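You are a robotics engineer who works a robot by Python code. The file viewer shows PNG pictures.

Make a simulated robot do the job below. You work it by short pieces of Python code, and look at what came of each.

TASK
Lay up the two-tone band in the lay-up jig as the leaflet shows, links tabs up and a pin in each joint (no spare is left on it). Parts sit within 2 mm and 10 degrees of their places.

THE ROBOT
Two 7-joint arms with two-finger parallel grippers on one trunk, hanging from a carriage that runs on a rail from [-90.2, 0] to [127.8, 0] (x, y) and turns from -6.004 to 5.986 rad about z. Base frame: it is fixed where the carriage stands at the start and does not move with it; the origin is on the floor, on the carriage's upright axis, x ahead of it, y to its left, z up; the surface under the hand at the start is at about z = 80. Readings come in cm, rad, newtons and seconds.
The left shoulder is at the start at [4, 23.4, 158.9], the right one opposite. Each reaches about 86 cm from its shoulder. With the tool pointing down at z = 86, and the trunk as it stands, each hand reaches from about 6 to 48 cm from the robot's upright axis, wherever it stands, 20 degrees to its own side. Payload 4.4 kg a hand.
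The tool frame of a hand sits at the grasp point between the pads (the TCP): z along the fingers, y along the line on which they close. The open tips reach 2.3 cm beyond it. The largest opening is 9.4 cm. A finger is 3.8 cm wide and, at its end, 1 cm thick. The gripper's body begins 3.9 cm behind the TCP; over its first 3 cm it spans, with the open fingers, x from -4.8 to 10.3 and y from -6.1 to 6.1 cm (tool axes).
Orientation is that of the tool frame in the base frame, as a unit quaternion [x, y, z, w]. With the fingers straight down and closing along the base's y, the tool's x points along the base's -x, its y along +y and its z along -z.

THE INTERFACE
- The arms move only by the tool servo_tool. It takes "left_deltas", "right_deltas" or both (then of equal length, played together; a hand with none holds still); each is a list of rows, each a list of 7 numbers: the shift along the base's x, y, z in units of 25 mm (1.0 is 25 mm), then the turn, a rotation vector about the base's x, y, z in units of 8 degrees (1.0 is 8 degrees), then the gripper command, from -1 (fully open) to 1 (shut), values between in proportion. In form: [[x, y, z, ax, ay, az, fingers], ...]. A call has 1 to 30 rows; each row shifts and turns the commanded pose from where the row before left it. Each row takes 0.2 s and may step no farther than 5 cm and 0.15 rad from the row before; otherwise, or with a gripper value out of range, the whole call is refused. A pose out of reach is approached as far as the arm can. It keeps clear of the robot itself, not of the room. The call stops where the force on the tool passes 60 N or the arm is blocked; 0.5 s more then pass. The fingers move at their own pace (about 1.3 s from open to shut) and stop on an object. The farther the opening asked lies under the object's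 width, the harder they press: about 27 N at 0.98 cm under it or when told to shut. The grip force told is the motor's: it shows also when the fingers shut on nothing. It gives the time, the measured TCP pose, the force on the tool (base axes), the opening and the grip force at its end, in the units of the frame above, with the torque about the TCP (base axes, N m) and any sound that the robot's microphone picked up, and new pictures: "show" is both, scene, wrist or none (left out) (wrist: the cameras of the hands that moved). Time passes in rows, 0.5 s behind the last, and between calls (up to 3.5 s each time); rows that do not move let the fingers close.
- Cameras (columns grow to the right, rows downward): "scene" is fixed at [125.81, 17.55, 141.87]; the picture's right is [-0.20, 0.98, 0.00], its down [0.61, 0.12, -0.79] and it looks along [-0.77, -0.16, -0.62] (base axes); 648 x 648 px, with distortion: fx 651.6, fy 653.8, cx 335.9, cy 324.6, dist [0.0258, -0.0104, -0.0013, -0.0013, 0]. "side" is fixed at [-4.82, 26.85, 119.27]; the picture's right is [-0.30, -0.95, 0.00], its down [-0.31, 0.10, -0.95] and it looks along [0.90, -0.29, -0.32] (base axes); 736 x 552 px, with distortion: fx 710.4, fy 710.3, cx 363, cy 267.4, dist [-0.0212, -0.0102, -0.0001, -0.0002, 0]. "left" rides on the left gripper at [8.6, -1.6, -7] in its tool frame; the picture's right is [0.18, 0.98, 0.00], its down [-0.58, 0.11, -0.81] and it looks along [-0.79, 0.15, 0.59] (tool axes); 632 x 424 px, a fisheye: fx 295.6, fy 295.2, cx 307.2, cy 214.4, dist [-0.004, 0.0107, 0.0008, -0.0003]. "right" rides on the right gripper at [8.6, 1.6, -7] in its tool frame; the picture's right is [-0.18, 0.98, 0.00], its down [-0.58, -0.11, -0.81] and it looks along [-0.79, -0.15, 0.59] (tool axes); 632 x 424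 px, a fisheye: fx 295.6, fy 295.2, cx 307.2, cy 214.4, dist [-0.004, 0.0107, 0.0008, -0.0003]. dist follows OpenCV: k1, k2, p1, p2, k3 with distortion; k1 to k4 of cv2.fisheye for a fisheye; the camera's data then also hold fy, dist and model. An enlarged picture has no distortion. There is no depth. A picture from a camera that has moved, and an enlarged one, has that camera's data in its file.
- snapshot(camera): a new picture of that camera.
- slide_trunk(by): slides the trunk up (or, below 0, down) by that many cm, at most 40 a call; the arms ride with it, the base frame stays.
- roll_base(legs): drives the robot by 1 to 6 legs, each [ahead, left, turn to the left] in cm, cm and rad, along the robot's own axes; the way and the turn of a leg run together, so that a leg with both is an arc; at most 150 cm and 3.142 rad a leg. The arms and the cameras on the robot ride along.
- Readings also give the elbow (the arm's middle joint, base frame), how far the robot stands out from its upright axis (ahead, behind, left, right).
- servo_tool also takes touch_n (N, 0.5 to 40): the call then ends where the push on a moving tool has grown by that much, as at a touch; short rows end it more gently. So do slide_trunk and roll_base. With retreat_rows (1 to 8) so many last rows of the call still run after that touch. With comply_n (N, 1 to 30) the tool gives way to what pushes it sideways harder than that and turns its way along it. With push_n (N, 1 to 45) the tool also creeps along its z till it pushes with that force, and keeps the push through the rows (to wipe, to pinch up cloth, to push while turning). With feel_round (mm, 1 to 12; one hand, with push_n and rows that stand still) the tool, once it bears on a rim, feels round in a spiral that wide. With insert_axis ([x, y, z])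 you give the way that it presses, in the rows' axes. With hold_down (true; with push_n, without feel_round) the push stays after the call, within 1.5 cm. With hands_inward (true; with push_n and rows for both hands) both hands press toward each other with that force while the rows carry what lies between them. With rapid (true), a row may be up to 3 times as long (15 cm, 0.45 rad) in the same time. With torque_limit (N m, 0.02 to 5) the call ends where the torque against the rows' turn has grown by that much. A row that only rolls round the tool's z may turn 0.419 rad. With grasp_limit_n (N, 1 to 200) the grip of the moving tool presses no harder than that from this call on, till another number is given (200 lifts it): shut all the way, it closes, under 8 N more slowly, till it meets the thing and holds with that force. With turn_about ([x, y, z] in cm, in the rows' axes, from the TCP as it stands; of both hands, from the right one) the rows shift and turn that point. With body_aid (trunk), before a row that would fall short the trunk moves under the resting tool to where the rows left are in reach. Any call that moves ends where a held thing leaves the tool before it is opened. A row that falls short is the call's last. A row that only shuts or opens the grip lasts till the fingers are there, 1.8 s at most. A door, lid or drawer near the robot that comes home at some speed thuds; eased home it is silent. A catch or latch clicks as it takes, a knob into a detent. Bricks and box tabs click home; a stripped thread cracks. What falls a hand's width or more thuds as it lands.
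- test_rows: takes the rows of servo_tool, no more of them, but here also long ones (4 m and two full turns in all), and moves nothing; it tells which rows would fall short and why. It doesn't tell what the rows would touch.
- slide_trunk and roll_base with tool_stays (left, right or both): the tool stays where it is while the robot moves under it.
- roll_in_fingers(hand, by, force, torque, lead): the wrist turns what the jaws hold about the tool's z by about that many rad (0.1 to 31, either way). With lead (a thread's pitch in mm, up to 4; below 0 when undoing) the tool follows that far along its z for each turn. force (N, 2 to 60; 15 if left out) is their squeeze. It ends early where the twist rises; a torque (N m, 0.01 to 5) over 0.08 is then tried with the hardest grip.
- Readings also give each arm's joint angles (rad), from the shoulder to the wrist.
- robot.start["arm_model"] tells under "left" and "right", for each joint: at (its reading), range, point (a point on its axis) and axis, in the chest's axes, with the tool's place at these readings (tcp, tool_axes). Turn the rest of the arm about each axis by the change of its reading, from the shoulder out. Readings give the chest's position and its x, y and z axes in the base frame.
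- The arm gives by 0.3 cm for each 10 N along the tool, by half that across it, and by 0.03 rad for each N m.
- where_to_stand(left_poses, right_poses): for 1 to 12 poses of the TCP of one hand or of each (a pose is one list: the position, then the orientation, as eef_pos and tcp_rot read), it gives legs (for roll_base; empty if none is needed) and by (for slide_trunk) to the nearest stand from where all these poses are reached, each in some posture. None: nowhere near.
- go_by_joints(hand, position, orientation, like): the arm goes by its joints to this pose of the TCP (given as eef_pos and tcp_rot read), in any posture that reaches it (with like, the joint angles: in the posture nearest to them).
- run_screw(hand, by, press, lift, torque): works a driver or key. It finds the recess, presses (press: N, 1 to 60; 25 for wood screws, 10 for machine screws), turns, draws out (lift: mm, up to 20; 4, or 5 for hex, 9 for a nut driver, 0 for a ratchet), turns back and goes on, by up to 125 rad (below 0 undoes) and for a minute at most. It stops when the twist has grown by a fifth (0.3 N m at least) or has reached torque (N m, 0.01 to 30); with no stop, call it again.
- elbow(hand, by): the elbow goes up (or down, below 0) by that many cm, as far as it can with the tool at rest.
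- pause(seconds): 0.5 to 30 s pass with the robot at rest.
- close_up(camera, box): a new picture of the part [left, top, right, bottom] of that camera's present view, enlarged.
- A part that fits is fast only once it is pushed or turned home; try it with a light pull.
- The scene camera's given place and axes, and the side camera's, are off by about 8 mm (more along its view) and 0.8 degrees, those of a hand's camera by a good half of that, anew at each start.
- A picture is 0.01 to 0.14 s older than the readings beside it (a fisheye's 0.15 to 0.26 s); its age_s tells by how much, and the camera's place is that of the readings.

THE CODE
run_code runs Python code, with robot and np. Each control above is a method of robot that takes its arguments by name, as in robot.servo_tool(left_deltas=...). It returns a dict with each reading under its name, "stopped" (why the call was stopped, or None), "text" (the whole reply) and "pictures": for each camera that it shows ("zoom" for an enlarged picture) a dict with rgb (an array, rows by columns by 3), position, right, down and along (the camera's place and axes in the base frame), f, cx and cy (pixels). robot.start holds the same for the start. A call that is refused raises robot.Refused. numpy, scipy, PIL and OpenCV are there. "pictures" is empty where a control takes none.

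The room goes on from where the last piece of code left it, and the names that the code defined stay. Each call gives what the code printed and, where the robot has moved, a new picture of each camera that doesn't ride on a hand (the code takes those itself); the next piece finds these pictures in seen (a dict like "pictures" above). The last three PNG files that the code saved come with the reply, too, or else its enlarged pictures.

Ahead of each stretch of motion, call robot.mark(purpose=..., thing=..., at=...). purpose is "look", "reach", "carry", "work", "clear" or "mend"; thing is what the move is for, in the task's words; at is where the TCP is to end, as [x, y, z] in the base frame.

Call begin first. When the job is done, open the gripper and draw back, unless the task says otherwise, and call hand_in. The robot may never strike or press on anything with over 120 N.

Request:
begin()

```text
The code runs in /workdir/runs/start0.
t: 0.0
left_eef_pos: [53.34, 19.52, 112.17]
left_tcp_rot: [0.0, 1.0, 0.001, -0.001]
left_ft_force: [-0.3, 0.2, -0.3]
left_ft_torque: [-0.01, 0.0, -0.03]
left_width: 9.41
left_grasp_force: 0.1
left_joint angles: [0.527, 0.346, -0.656, 1.375, 0.569, -1.628, 0.522]
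left_elbow: [23.83, 34.25, 129.05]
right_eef_pos: [57.88, -23.79, 112.08]
right_tcp_rot: [0.0, 1.0, 0.0, 0.0]
right_ft_force: [0.3, -0.5, 0.3]
right_ft_torque: [0.0, -0.01, -0.01]
right_width: 9.41
right_grasp_force: 0.1
right_joint angles: [0.574, 0.26, -0.449, 1.159, 0.443, -1.609, 0.284]
right_elbow: [26.09, -31.84, 129.73]
trunk travel left (down, up): [-72.6, 4.4]
robot x, y, heading: [-0.14, -0.07, 0.007]
stands out: [62.7, 9.4, 42.5, 39.3]
chest position: [-0.04, 0.0, 158.98]
chest axes: [[1.0, 0.0, 0.0], [0.0, 1.0, 0.0], [0.0, 0.0, 1.0]]
at 0 s; pictures: scene, side
```

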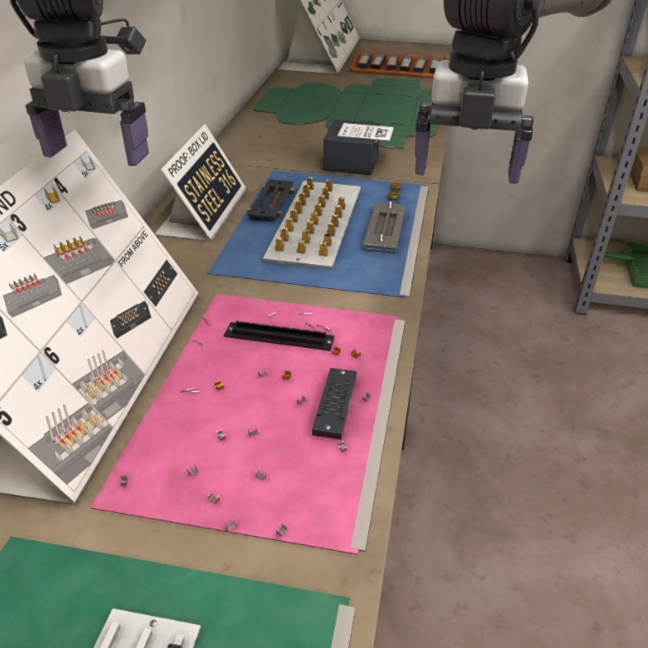

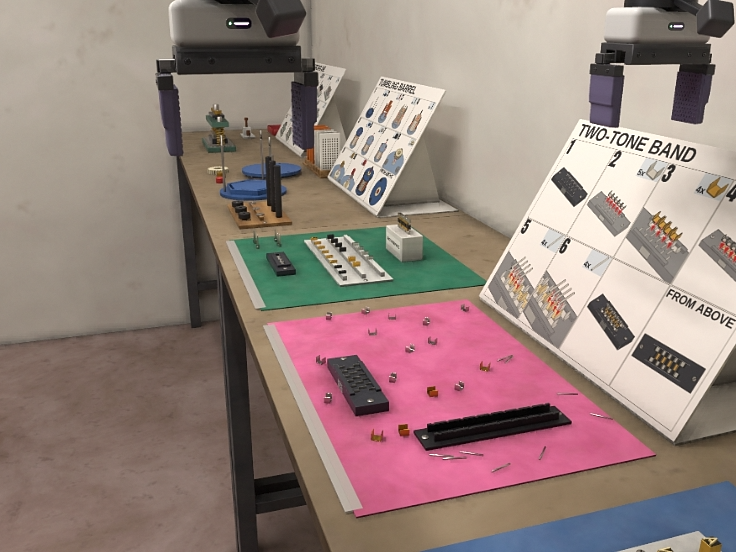

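```python
from PIL import Image
import cv2, json
print(robot.start.keys())
print(robot.start["arm_model"])
def save(p,name):
    Image.fromarray(p['rgb']).save(name)
r=robot.close_up(camera="side",box=[470,110,736,450]); print(r['text']); z=r['pictures']['zoom']; print(z['rgb'].shape); save(z,'a.png')
r=robot.close_up(camera="side",box=[490,130,640,270]); z=r['pictures']['zoom']; save(z,'b.png')
r=robot.close_up(camera="side",box=[480,220,640,370]); z=r['pictures']['zoom']; save(z,'c.png')
print({k:v for k,v in z.items() if k!='rgb'})
```

```text
dict_keys(['stopped', 'text', 't', 'left_eef_pos', 'left_tcp_rot', 'left_ft_force', 'left_ft_torque', 'left_width', 'left_grasp_force', 'left_joint angles', 'left_elbow', 'right_eef_pos', 'right_tcp_rot', 'right_ft_force', 'right_ft_torque', 'right_width', 'right_grasp_force', 'right_joint angles', 'right_elbow', 'trunk travel left (down, up)', 'robot x, y, heading', 'stands out', 'chest position', 'chest axes', 'pictures', 'arm_model'])
{'left': {'at': [0.52639, 0.34488, -0.65572, 1.37567, 0.56915, -1.62892, 0.5215], 'range': [[-1.15192, 2.96706], [-0.40143, 2.56563], [-2.56563, 2.56563], [0.03491, 2.51327], [-2.86234, 2.86234], [-2.00713, 2.00713], [-3.00197, 3.00197]], 'point': [[4.0, 16.14, 0.0], [4.0, 23.43, 0.0], [9.31, 27.23, -9.14], [24.18, 34.3, -29.78], [34.17, 30.51, -31.81], [53.32, 19.5, -30.52], [53.32, 19.5, -36.02]], 'axis': [[0.0, -1.0, 0.0], [0.8646, 0.0, 0.5025], [-0.4729, -0.3381, 0.8137], [-0.3925, -0.7459, -0.5381], [-0.8656, 0.4973, -0.0581], [-0.4982, -0.8671, 0.0], [0.0, 0.0, 1.0]], 'slides': [False, False, False, False, False, False, False], 'tcp': [53.32, 19.5, -46.72], 'tool_axes': [[-1.0, 0.0, 0.0], [0.0, 1.0, 0.0], [0.0, 0.0, -1.0]]}, 'right': {'at': [0.57474, 0.25988, -0.44785, 1.15907, 0.44401, -1.60972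, 0.28484], 'range': [[-1.15192, 2.96706], [-0.40143, 2.56563], [-2.56563, 2.56563], [0.03491, 2.51327], [-2.86234, 2.86234], [-2.00713, 2.00713], [-3.00197, 3.00197]], 'point': [[4.0, -16.14, 0.0], [4.0, -23.44, 0.0], [9.9, -26.32, -9.11], [26.23, -31.75, -29.13], [36.7, -30.09, -31.55], [57.93, -23.87, -30.69], [57.93, -23.88, -36.19]], 'axis': [[0.0, -1.0, 0.0], [-0.8393, 0.0, -0.5437], [0.5254, -0.2569, -0.8111], [0.2375, -0.8712, 0.4298], [0.959, 0.2806, 0.0389], [0.2808, -0.9598, 0.0006], [0.0002, -0.0005, -1.0]], 'slides': [False, False, False, False, False, False, False], 'tcp': [57.93, -23.88, -46.89], 'tool_axes': [[-1.0, 0.0002, -0.0002], [0.0002, 1.0, -0.0005], [0.0002, -0.0005, -1.0]]}}
1.60 times; it has an f, cx and cy of its own
(550, 736, 3)
{'position': array([ -4.82,  26.85, 119.27]), 'right': array([-0.3012, -0.9536,  0.    ]), 'down': array([-0.3082,  0.0974, -0.9463]), 'along': array([ 0.9024, -0.2851, -0.3232]), 'f': 2595.5, 'cx': -354.2, 'cy': 173.7, 'age_s': 0.036}
at 0 s; pictures: a.png, b.png, c.png
```

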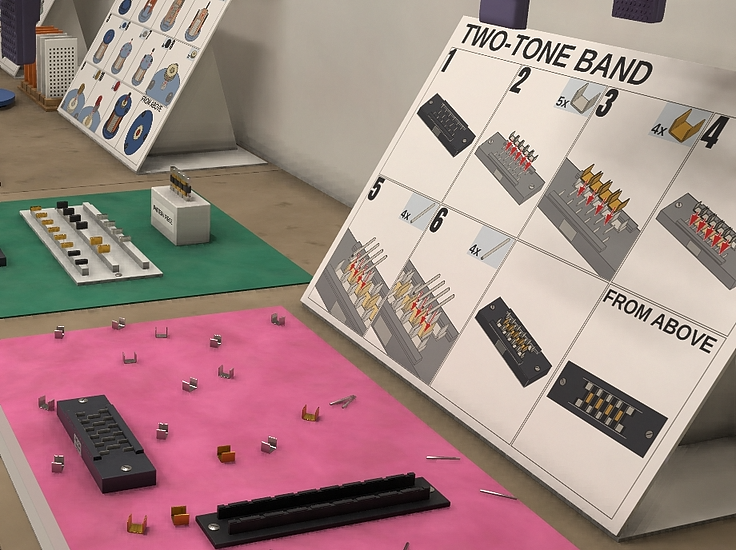

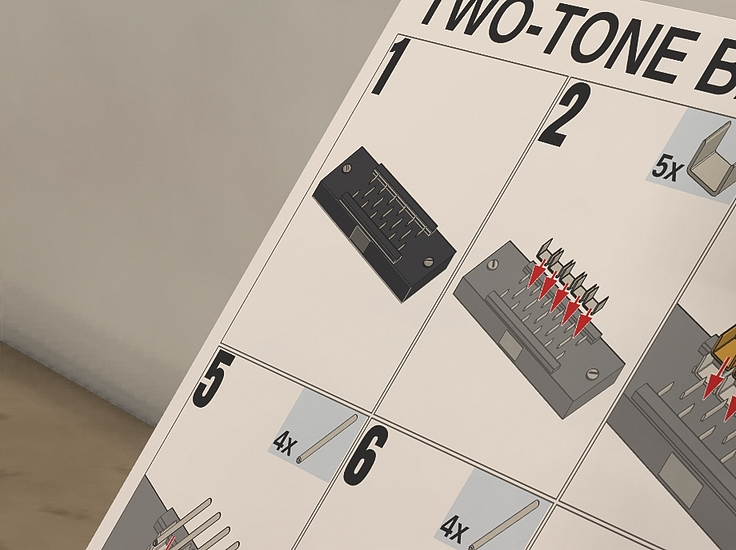

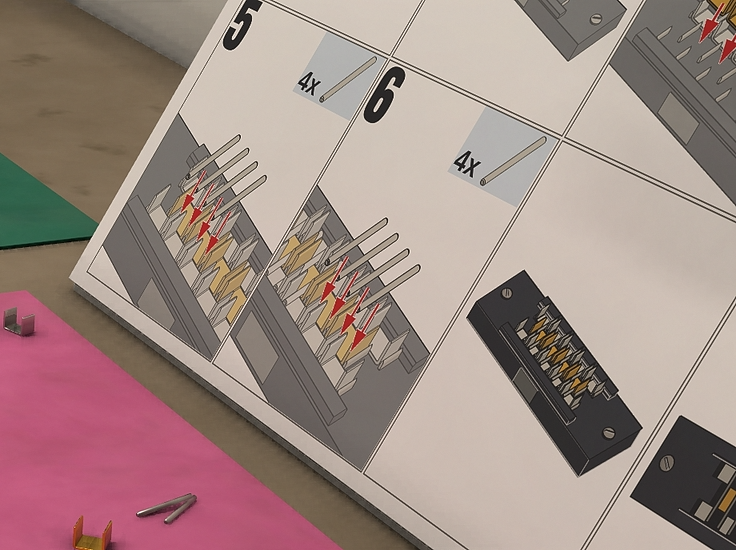

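```python
def cu(cam,box,name=None):
    r=robot.close_up(camera=cam,box=[float(b) for b in box]); z=r['pictures']['zoom']
    if name: save(z,name)
    return z
cu("side",[620,310,736,410],'a.png');
cu("side",[570,280,680,370],'b.png');
cu("side",[616,160,736,280],'c.png');
```

```text
at 0 s; pictures: a.png, b.png, c.png
```

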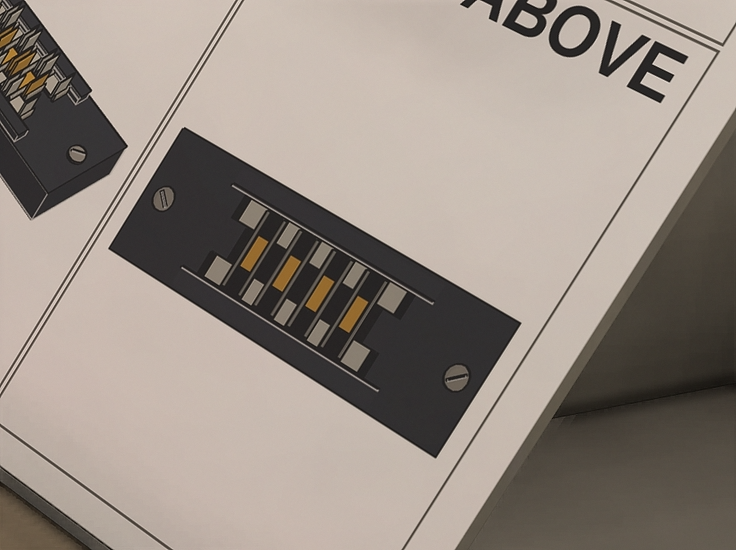

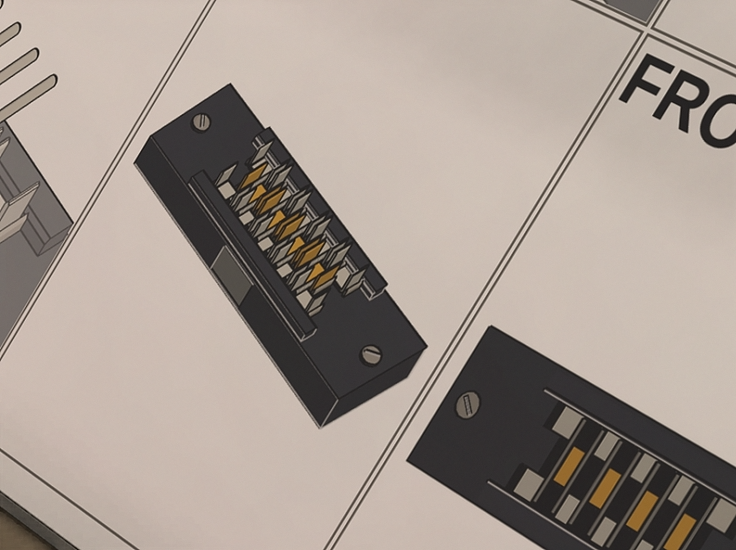

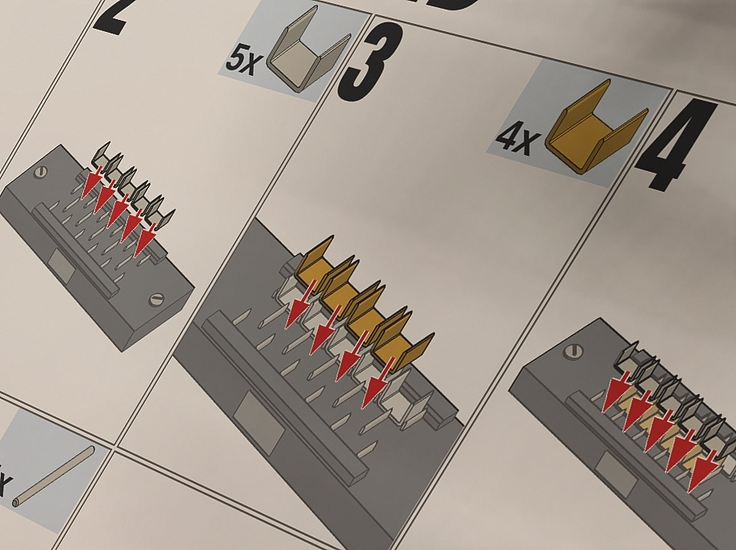

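```python
cu("scene",[20,140,140,280],'a.png');
cu("scene",[95,245,200,350],'b.png');
cu("scene",[280,345,390,455],'c.png');
```

```text
at 0 s; pictures: a.png, b.png, c.png
```

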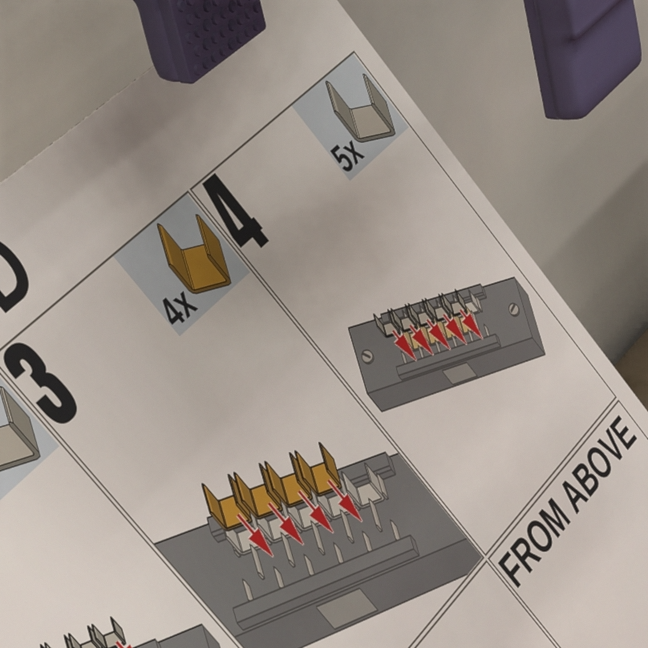

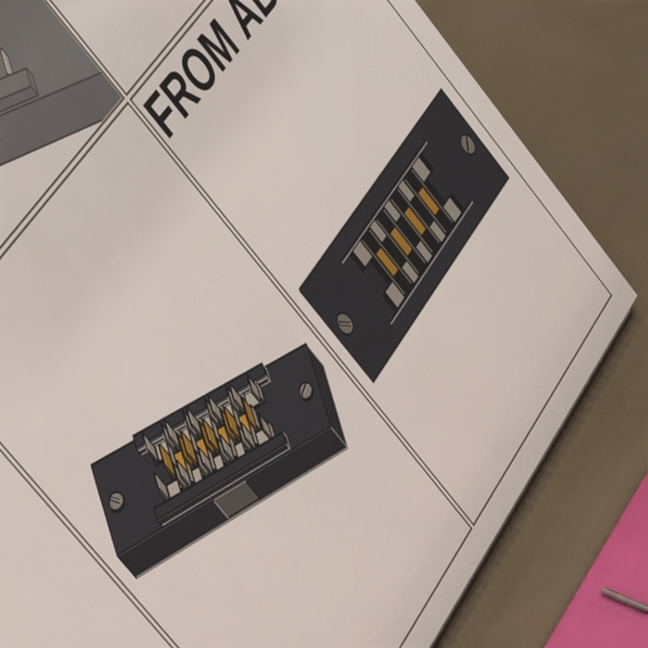

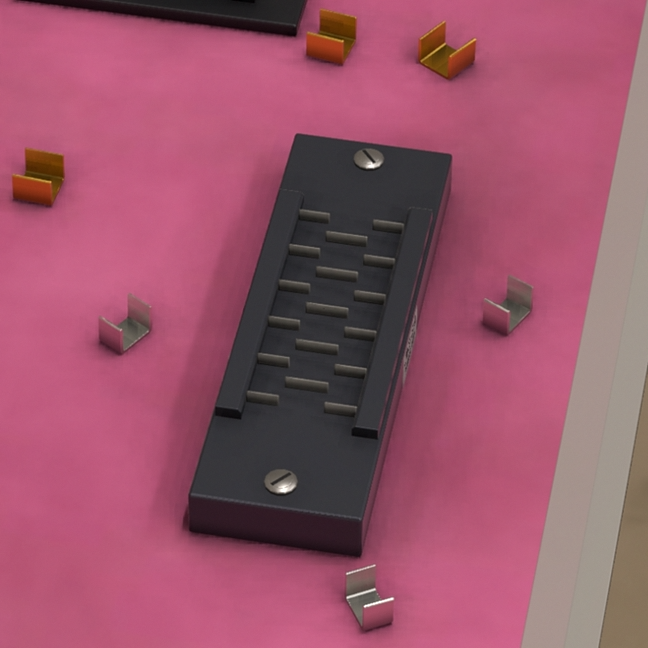

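```python
cu("side",[310,340,410,420],'a.png');
cu("side",[405,380,625,480],'b.png');
cu("scene",[185,280,365,380],'c.png');
```

```text
at 0 s; pictures: a.png, b.png, c.png
```

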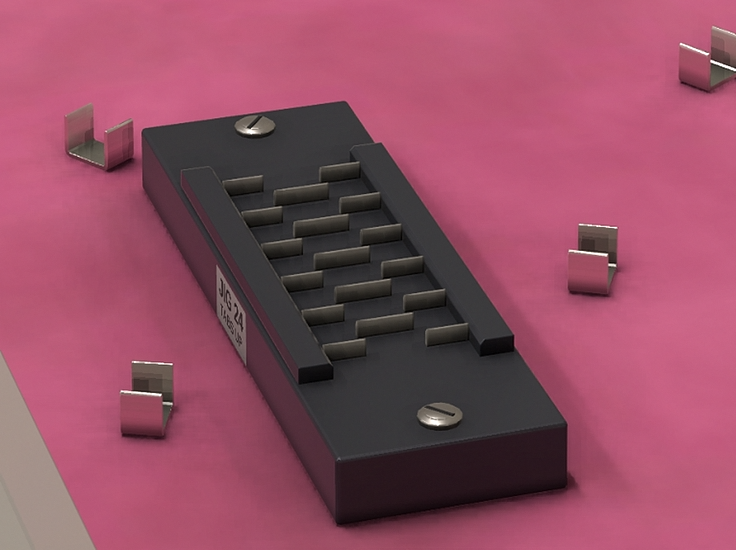

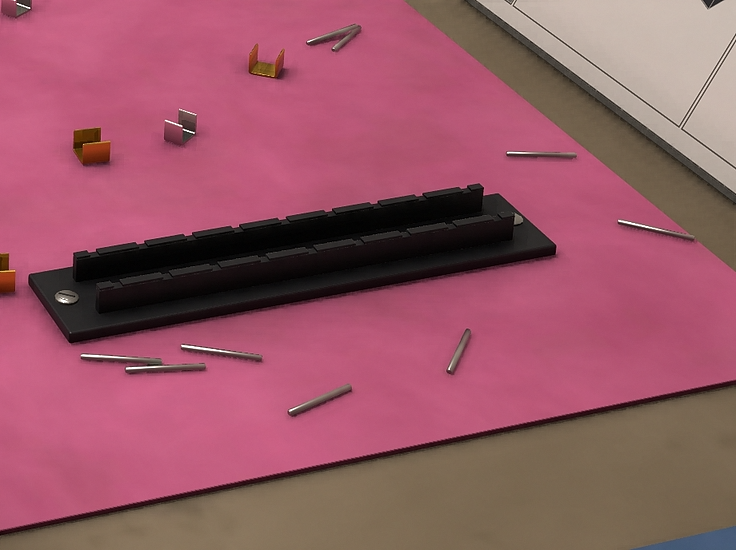

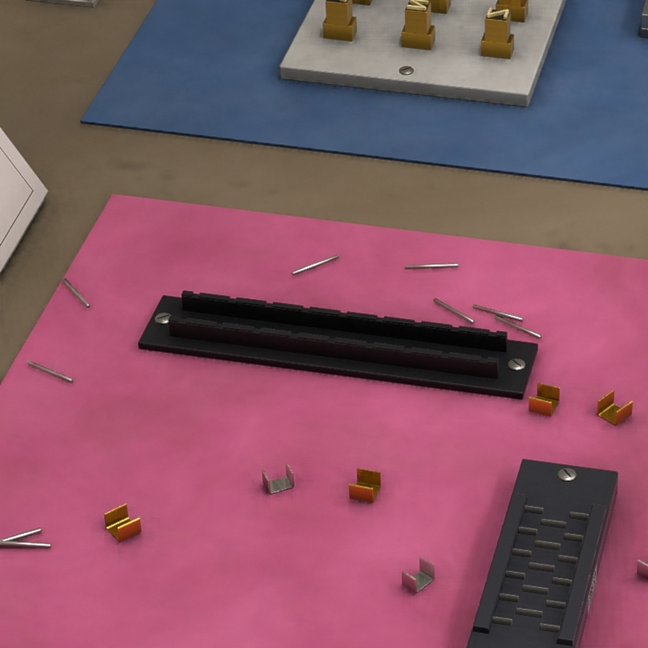

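```python
for c,n in (("left",'a.png'),("right",'b.png')):
    r=robot.snapshot(camera=c); p=r['pictures'][c]; save(p,n); print({k:v for k,v in p.items() if k!='rgb'})
cu("scene",[90,280,410,560],'c.png');
```

```text
{'position': array([ 44.93,  17.93, 119.26]), 'right': array([-1.842e-01,  9.829e-01,  5.000e-04]), 'down': array([0.581 , 0.1086, 0.8066]), 'along': array([ 0.7928,  0.1489, -0.591 ]), 'f': 295.6, 'cx': 307.2, 'cy': 214.4, 'fy': 295.2, 'dist': array([-0.004 ,  0.0107,  0.0008, -0.0003]), 'model': 'fisheye', 'age_s': 0.243}
{'position': array([ 49.17, -22.17, 118.95]), 'right': array([ 0.183 ,  0.9831, -0.0014]), 'down': array([ 0.5804, -0.107 ,  0.8073]), 'along': array([ 0.7934, -0.1486, -0.5903]), 'f': 295.6, 'cx': 307.2, 'cy': 214.4, 'fy': 295.2, 'dist': array([-0.004 ,  0.0107,  0.0008, -0.0003]), 'model': 'fisheye', 'age_s': 0.214}
at 0 s; pictures: a.png, b.png, c.png
```

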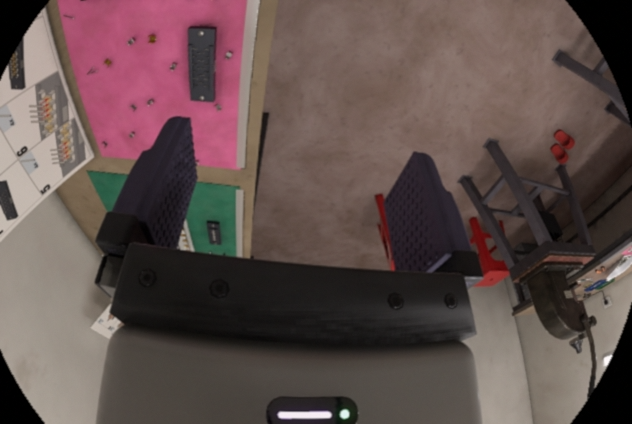

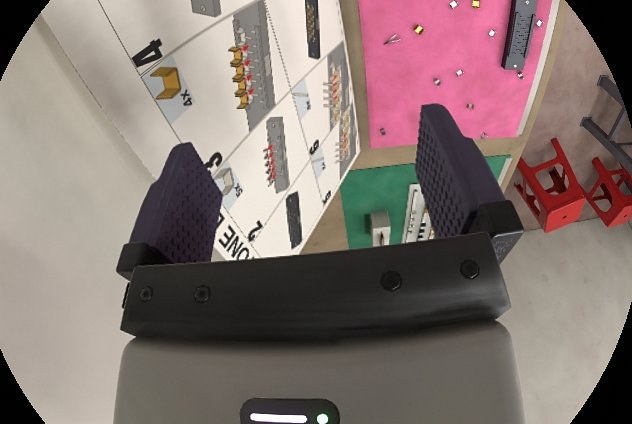

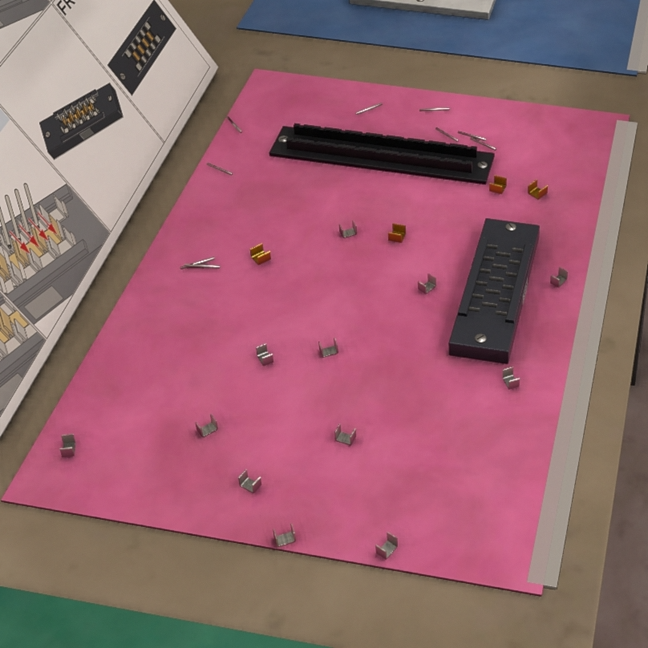

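```python
from scipy.spatial.transform import Rotation as Ro
from scipy.optimize import least_squares
np.set_printoptions(precision=3,suppress=True,linewidth=150)
z=cu("side",[140,50,330,170],'a.png')
z=cu("scene",[400,90,550,200],'b.png')
z=cu("left",[150,10,260,115],'c.png'); print({k:v for k,v in z.items() if k!='rgb'}, z['rgb'].shape)
S0=robot.start
for k in ['left_eef_pos','left_tcp_rot','right_eef_pos','right_tcp_rot']: print(k,repr(S0[k]))
for c in S0['pictures']: print(c,{k:v for k,v in S0['pictures'][c].items() if k!='rgb'})
r=robot.snapshot(camera='left'); print(r.keys()); print(r['text'])
```

```text
{'position': array([ 44.93,  17.93, 119.26]), 'right': array([-0.184,  0.983,  0.001]), 'down': array([0.581, 0.109, 0.807]), 'along': array([ 0.793,  0.149, -0.591]), 'f': 1077.4, 'cx': 795.0, 'cy': 1012.5, 'age_s': 0.243} (632, 632, 3)
left_eef_pos [53.34, 19.52, 112.17]
left_tcp_rot [0.0, 1.0, 0.001, -0.001]
right_eef_pos [57.88, -23.79, 112.08]
right_tcp_rot [0.0, 1.0, 0.0, 0.0]
scene {'position': array([125.81,  17.55, 141.87]), 'right': array([-0.199,  0.98 ,  0.   ]), 'down': array([ 0.605,  0.123, -0.787]), 'along': array([-0.771, -0.157, -0.617]), 'f': 651.6, 'cx': 335.9, 'cy': 324.6, 'fy': 653.8, 'dist': array([ 0.026, -0.01 , -0.001, -0.001,  0.   ]), 'model': 'radial', 'age_s': 0.02}
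right {'position': array([ 49.17, -22.17, 118.95]), 'right': array([ 0.183,  0.983, -0.001]), 'down': array([ 0.58 , -0.107,  0.807]), 'along': array([ 0.793, -0.149, -0.59 ]), 'f': 295.6, 'cx': 307.2, 'cy': 214.4, 'fy': 295.2, 'dist': array([-0.004,  0.011,  0.001, -0.   ]), 'model': 'fisheye', 'age_s': 0.214}
left {'position': array([ 44.93,  17.93, 119.26]), 'right': array([-0.184,  0.983,  0.001]), 'down': array([0.581, 0.109, 0.807]), 'along': array([ 0.793,  0.149, -0.591]), 'f': 295.6, 'cx': 307.2, 'cy': 214.4, 'fy': 295.2, 'dist': array([-0.004,  0.011,  0.001, -0.   ]), 'model': 'fisheye', 'age_s': 0.243}
side {'position': array([ -4.82,  26.85, 119.27]), 'right': array([-0.301, -0.954,  0.   ]), 'down': array([-0.308,  0.097, -0.946]), 'along': array([ 0.902, -0.285, -0.323]), 'f': 710.4, 'cx': 363.0, 'cy': 267.4, 'fy': 710.3, 'dist': array([-0.021, -0.01 , -0.   , -0.   ,  0.   ]), 'model': 'radial', 'age_s': 0.036}
dict_keys(['stopped', 'text', 'taken', 'pictures'])
taken
at 0 s; pictures: a.png, b.png, c.png
```

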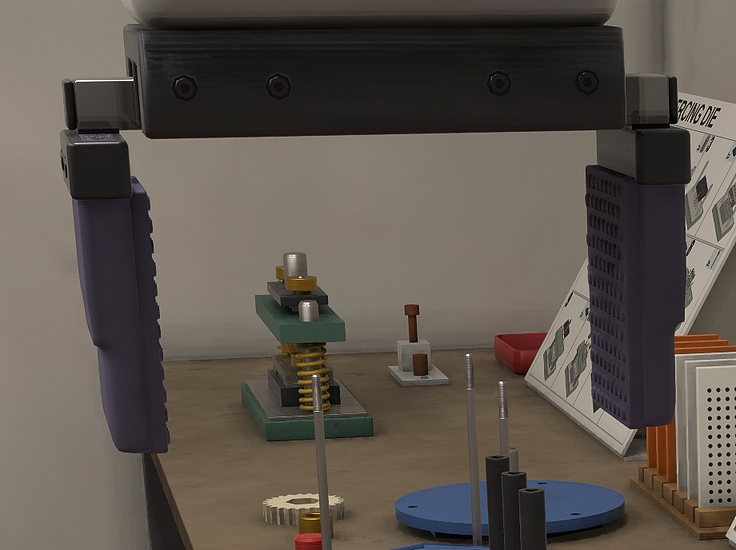

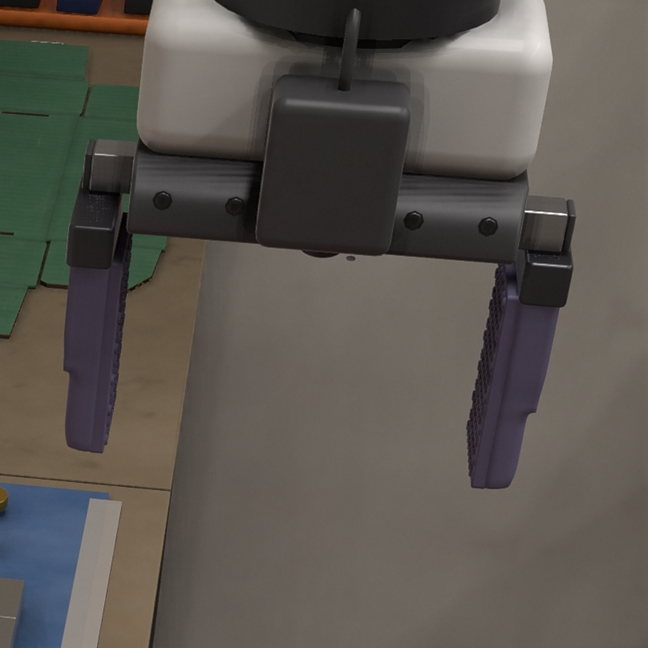

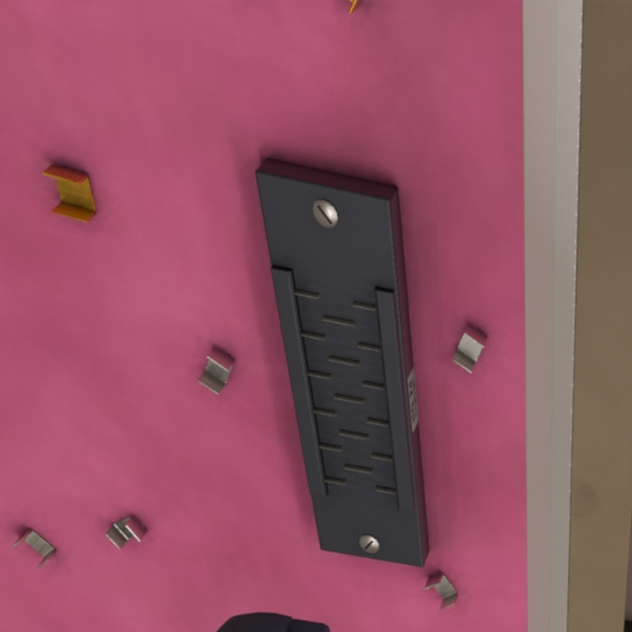

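```python
from PIL import ImageDraw
import pickle
def Rcam(p): # columns right, down, along -> orthonormalised
    M=np.array([p['right'],p['down'],p['along']],float).T
    U,_,Vt=np.linalg.svd(M); return U@Vt
def nrm(z,px):
    px=np.asarray(px,float); return (px-np.array([z['cx'],z['cy']]))/z['f']
def show(z,name,pts=None,lines=None,crop=None,s=1,grid=50,gain=1.0):
    im=z['rgb'] if isinstance(z,dict) else z
    if gain!=1.0: im=(255*(im/255.)**(1/gain)).astype(np.uint8)
    x0=y0=0
    if crop is not None:
        x0,y0,x1,y1=[int(c) for c in crop]; x0=max(x0,0);y0=max(y0,0); im=im[y0:y1,x0:x1]
    I=Image.fromarray(np.ascontiguousarray(im)).resize((int(im.shape[1]*s),int(im.shape[0]*s)),Image.BICUBIC)
    d=ImageDraw.Draw(I)
    T=lambda p:((p[0]-x0+0.5)*s-0.5,(p[1]-y0+0.5)*s-0.5)
    if grid:
        for x in range((x0//grid+1)*grid,x0+im.shape[1],grid):
            X=T((x,0))[0]; d.line([(X,0),(X,6)],fill=(0,255,255)); d.text((X+2,6),str(x),fill=(0,255,255))
        for y in range((y0//grid+1)*grid,y0+im.shape[0],grid):
            Y=T((0,y))[1]; d.line([(0,Y),(6,Y)],fill=(0,255,255)); d.text((8,Y-5),str(y),fill=(0,255,255))
    if lines is not None:
        for l in lines: d.line([T(l[0]),T(l[1])],fill=l[2] if len(l)>2 else (0,255,0))
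    if pts is not None:
        for i,p in enumerate(pts):
            X,Y=T(p); d.line([(X-5,Y),(X-2,Y)],fill=(0,255,0)); d.line([(X+2,Y),(X+5,Y)],fill=(0,255,0)); d.line([(X,Y-5),(X,Y-2)],fill=(0,255,0)); d.line([(X,Y+2),(X,Y+5)],fill=(0,255,0))
    if name: I.save(name)
    return I
Z={}
Z['sj']=cu("scene",[280,345,388,453]); Z['dj']=cu("side",[297,337,420,429]); Z['lj']=cu("left",[150,10,255,115])
for k in Z: print(k,Z[k]['f'],Z[k]['cx'],Z[k]['cy'],Z[k]['rgb'].shape)
show(Z['sj'],'a.png',crop=[170,110,470,570],s=2.5,grid=20,gain=1.4)
show(Z['dj'],'b.png',crop=[170,90,570,480],s=2.8,grid=20,gain=1.4)
show(Z['lj'],'c.png',crop=[240,140,480,600],s=2.5,grid=20,gain=1.4)
```

```text
sj 3910.1 335.0 -121.0 (648, 648, 3)
dj 4240.6 394.8 -415.8 (550, 736, 3)
lj 1078.2 805.2 1013.3 (632, 632, 3)
at 0 s; pictures: a.png, b.png, c.png
```

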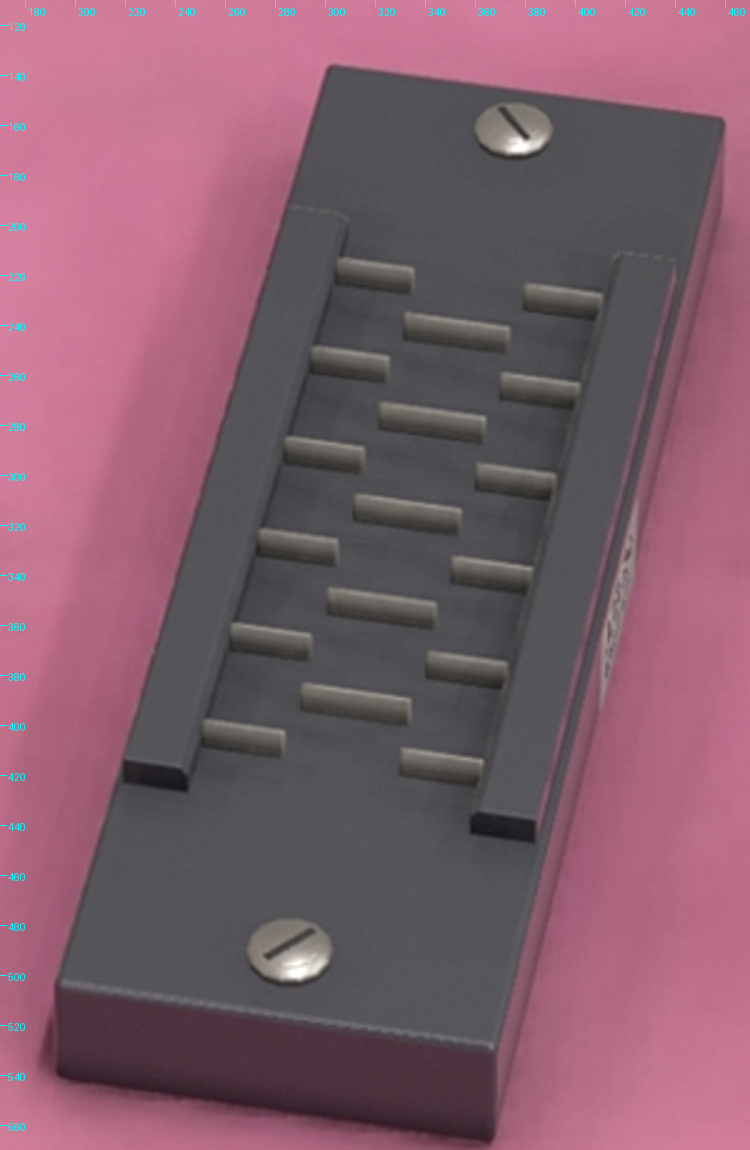

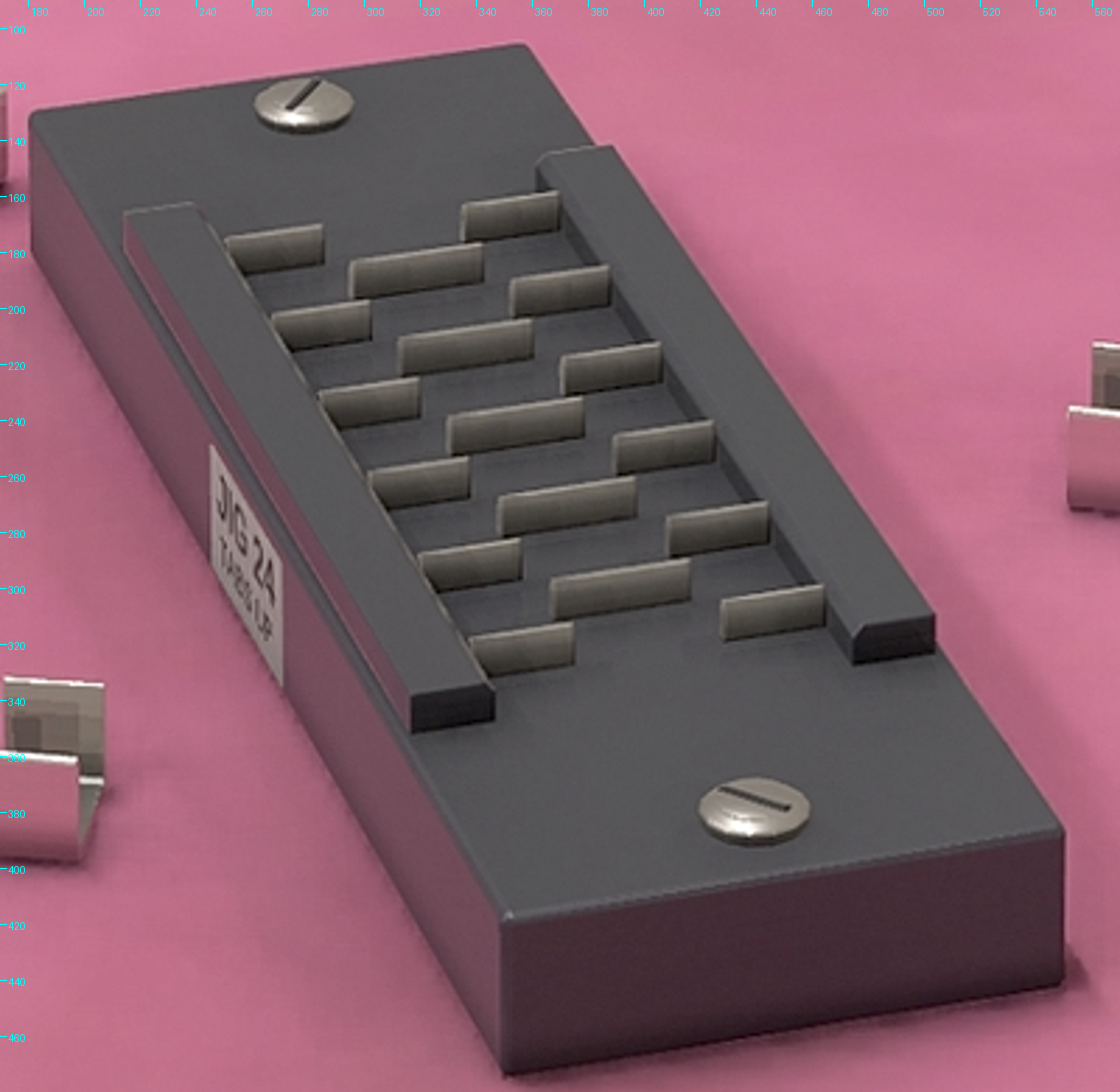

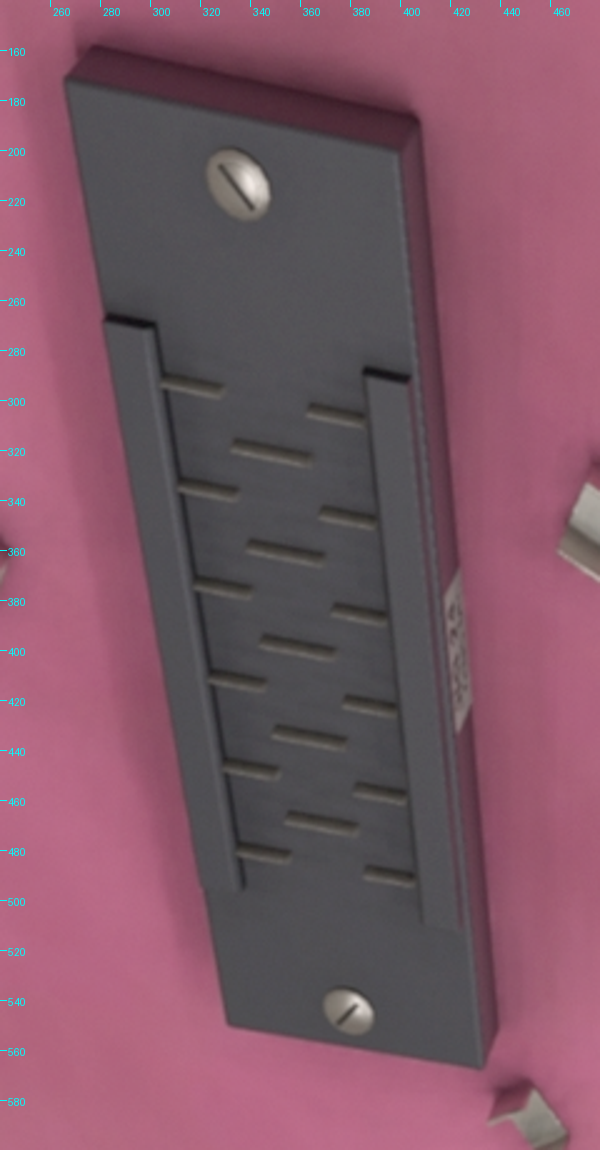

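```python
def mosaic(cam,box,F):
    # undistorted mosaic with focal length F
    w,h={'scene':(108,108),'side':(122,91)}[cam]
    tiles=[]
    xs=np.arange(box[0],box[2]-12,w-14); ys=np.arange(box[1],box[3]-12,h-14)
    for y in ys:
        for x in xs:
            W,H={'scene':(648,648),'side':(736,552)}[cam]
            x=min(x,W-w);y=min(y,H-h)
            tiles.append(cu(cam,[x,y,x+w,y+h]))
    lo=np.min([nrm(t,(0,0)) for t in tiles],0); hi=np.max([nrm(t,t['rgb'].shape[1::-1]) for t in tiles],0)
    size=np.ceil((hi-lo)*F).astype(int); c=-lo*F
    acc=np.zeros((size[1],size[0],3),np.float32); wt=np.zeros((size[1],size[0]),np.float32)
    for t in tiles:
        k=F/t['f']; M=np.array([[k,0,c[0]-k*t['cx']],[0,k,c[1]-k*t['cy']]])
        H,W=t['rgb'].shape[:2]
        m=np.minimum.outer(np.minimum(np.arange(H),np.arange(H)[::-1]),np.minimum(np.arange(W),np.arange(W)[::-1])).astype(np.float32).clip(2,40)-2
        a=cv2.warpAffine(t['rgb'].astype(np.float32),M,tuple(int(s) for s in size),flags=cv2.INTER_CUBIC); m=cv2.warpAffine(m,M,tuple(int(s) for s in size))
        acc+=a*m[...,None]; wt+=m
    out=dict(tiles[0]); out.update(rgb=(acc/np.maximum(wt,1e-6)[...,None]).clip(0,255).astype(np.uint8),f=F,cx=c[0],cy=c[1])
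    return out
import time
t0=time.time()
Z['sm']=mosaic('scene',[85,285,415,565],3910.)
Z['dm']=mosaic('side',[255,290,670,525],4240.)
print(time.time()-t0,Z['sm']['rgb'].shape,Z['dm']['rgb'].shape)
show(Z['sm'],'a.png',s=0.6,grid=100); show(Z['dm'],'b.png',s=0.55,grid=100)
```

```text
27.269739627838135 (1770, 2334, 3) (1481, 2686, 3)
at 0 s; pictures: a.png, b.png
```

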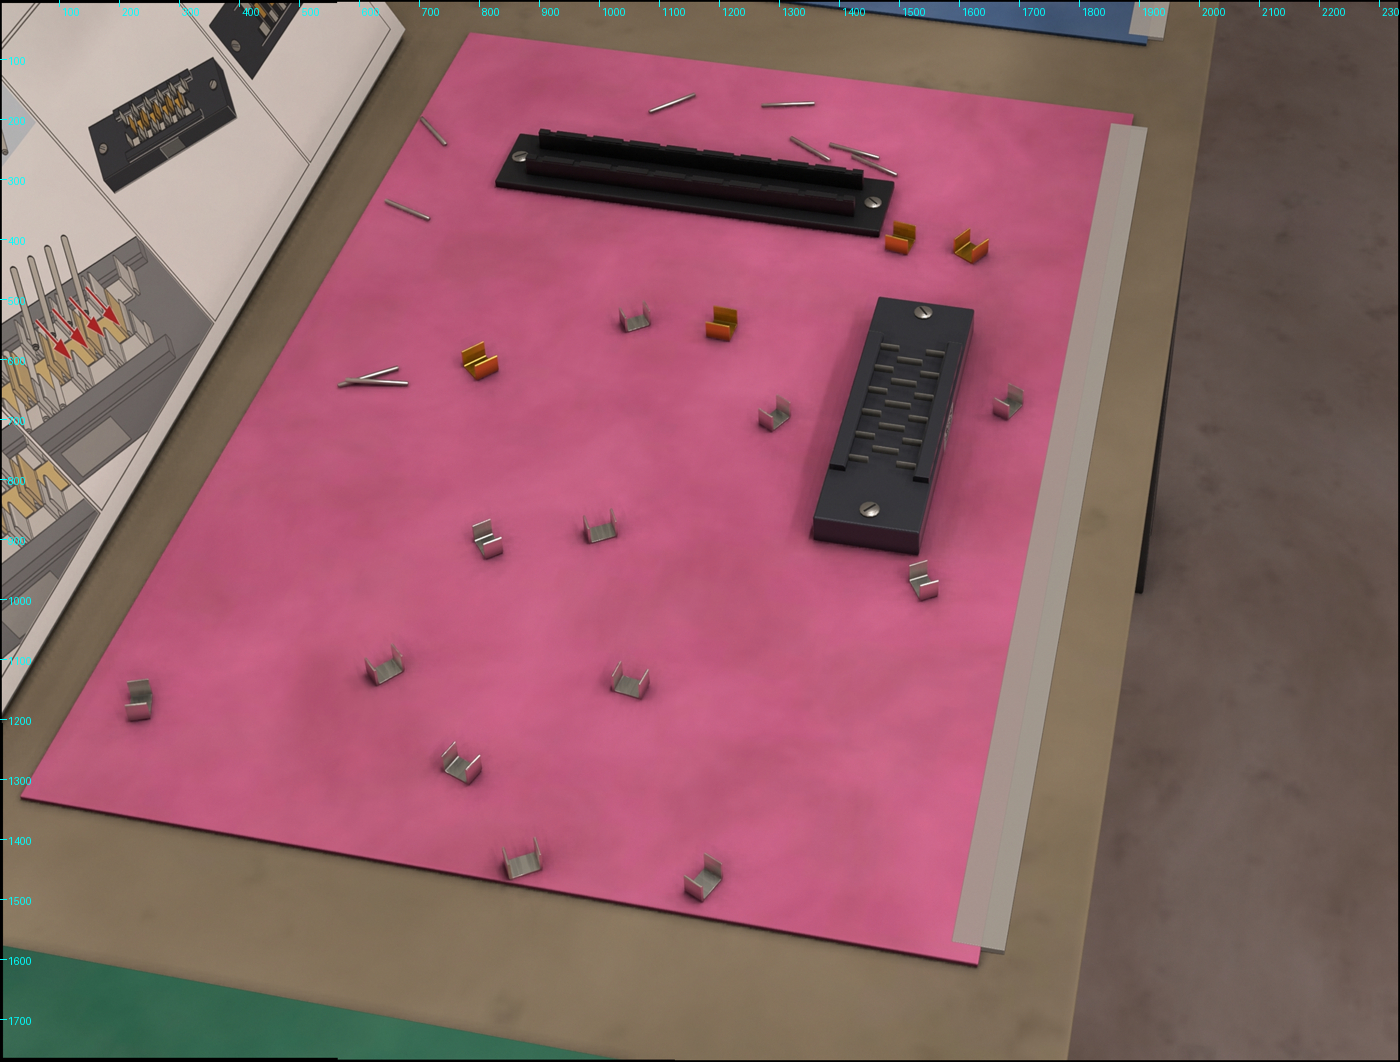

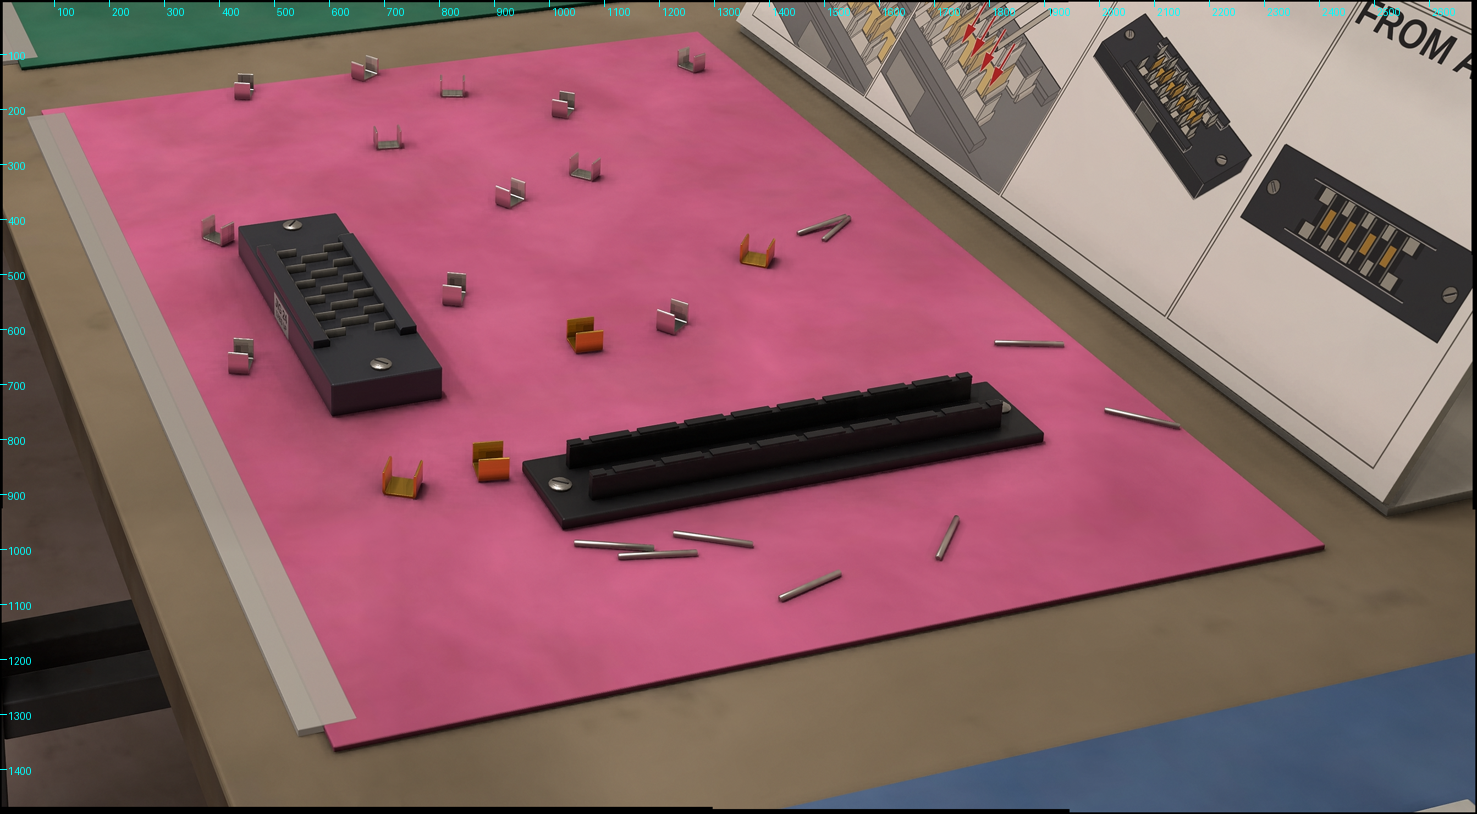

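```python
Z['dgl']=cu("side",[145,50,245,165]); Z['dgr']=cu("side",[240,50,330,160])
Z['sgl']=cu("scene",[405,90,475,185]); Z['sgr']=cu("scene",[475,100,545,195])
Z['lfl']=cu("left",[110,105,230,260]); Z['lfr']=cu("left",[375,140,490,290]); Z['lbar']=cu("left",[100,220,490,340])
def sheet(ims,name,cols):
    w=max(i.size[0] for i in ims); h=max(i.size[1] for i in ims)
    S=Image.new('RGB',(w*cols,h*((len(ims)+cols-1)//cols)))
    for k,i in enumerate(ims): S.paste(i,((k%cols)*w,(k//cols)*h))
    S.save(name); return (w,h)
print(sheet([show(Z[k],None,gain=1.6) for k in ('dgl','dgr')],'a.png',2))
print(sheet([show(Z[k],None,gain=1.6) for k in ('sgl','sgr')],'b.png',2))
print(sheet([show(Z[k],None,gain=1.8) for k in ('lfl','lfr','lbar')],'c.png',2))
```

```text
(736, 550)
(648, 648)
(632, 632)
at 0 s; pictures: a.png, b.png, c.png
```

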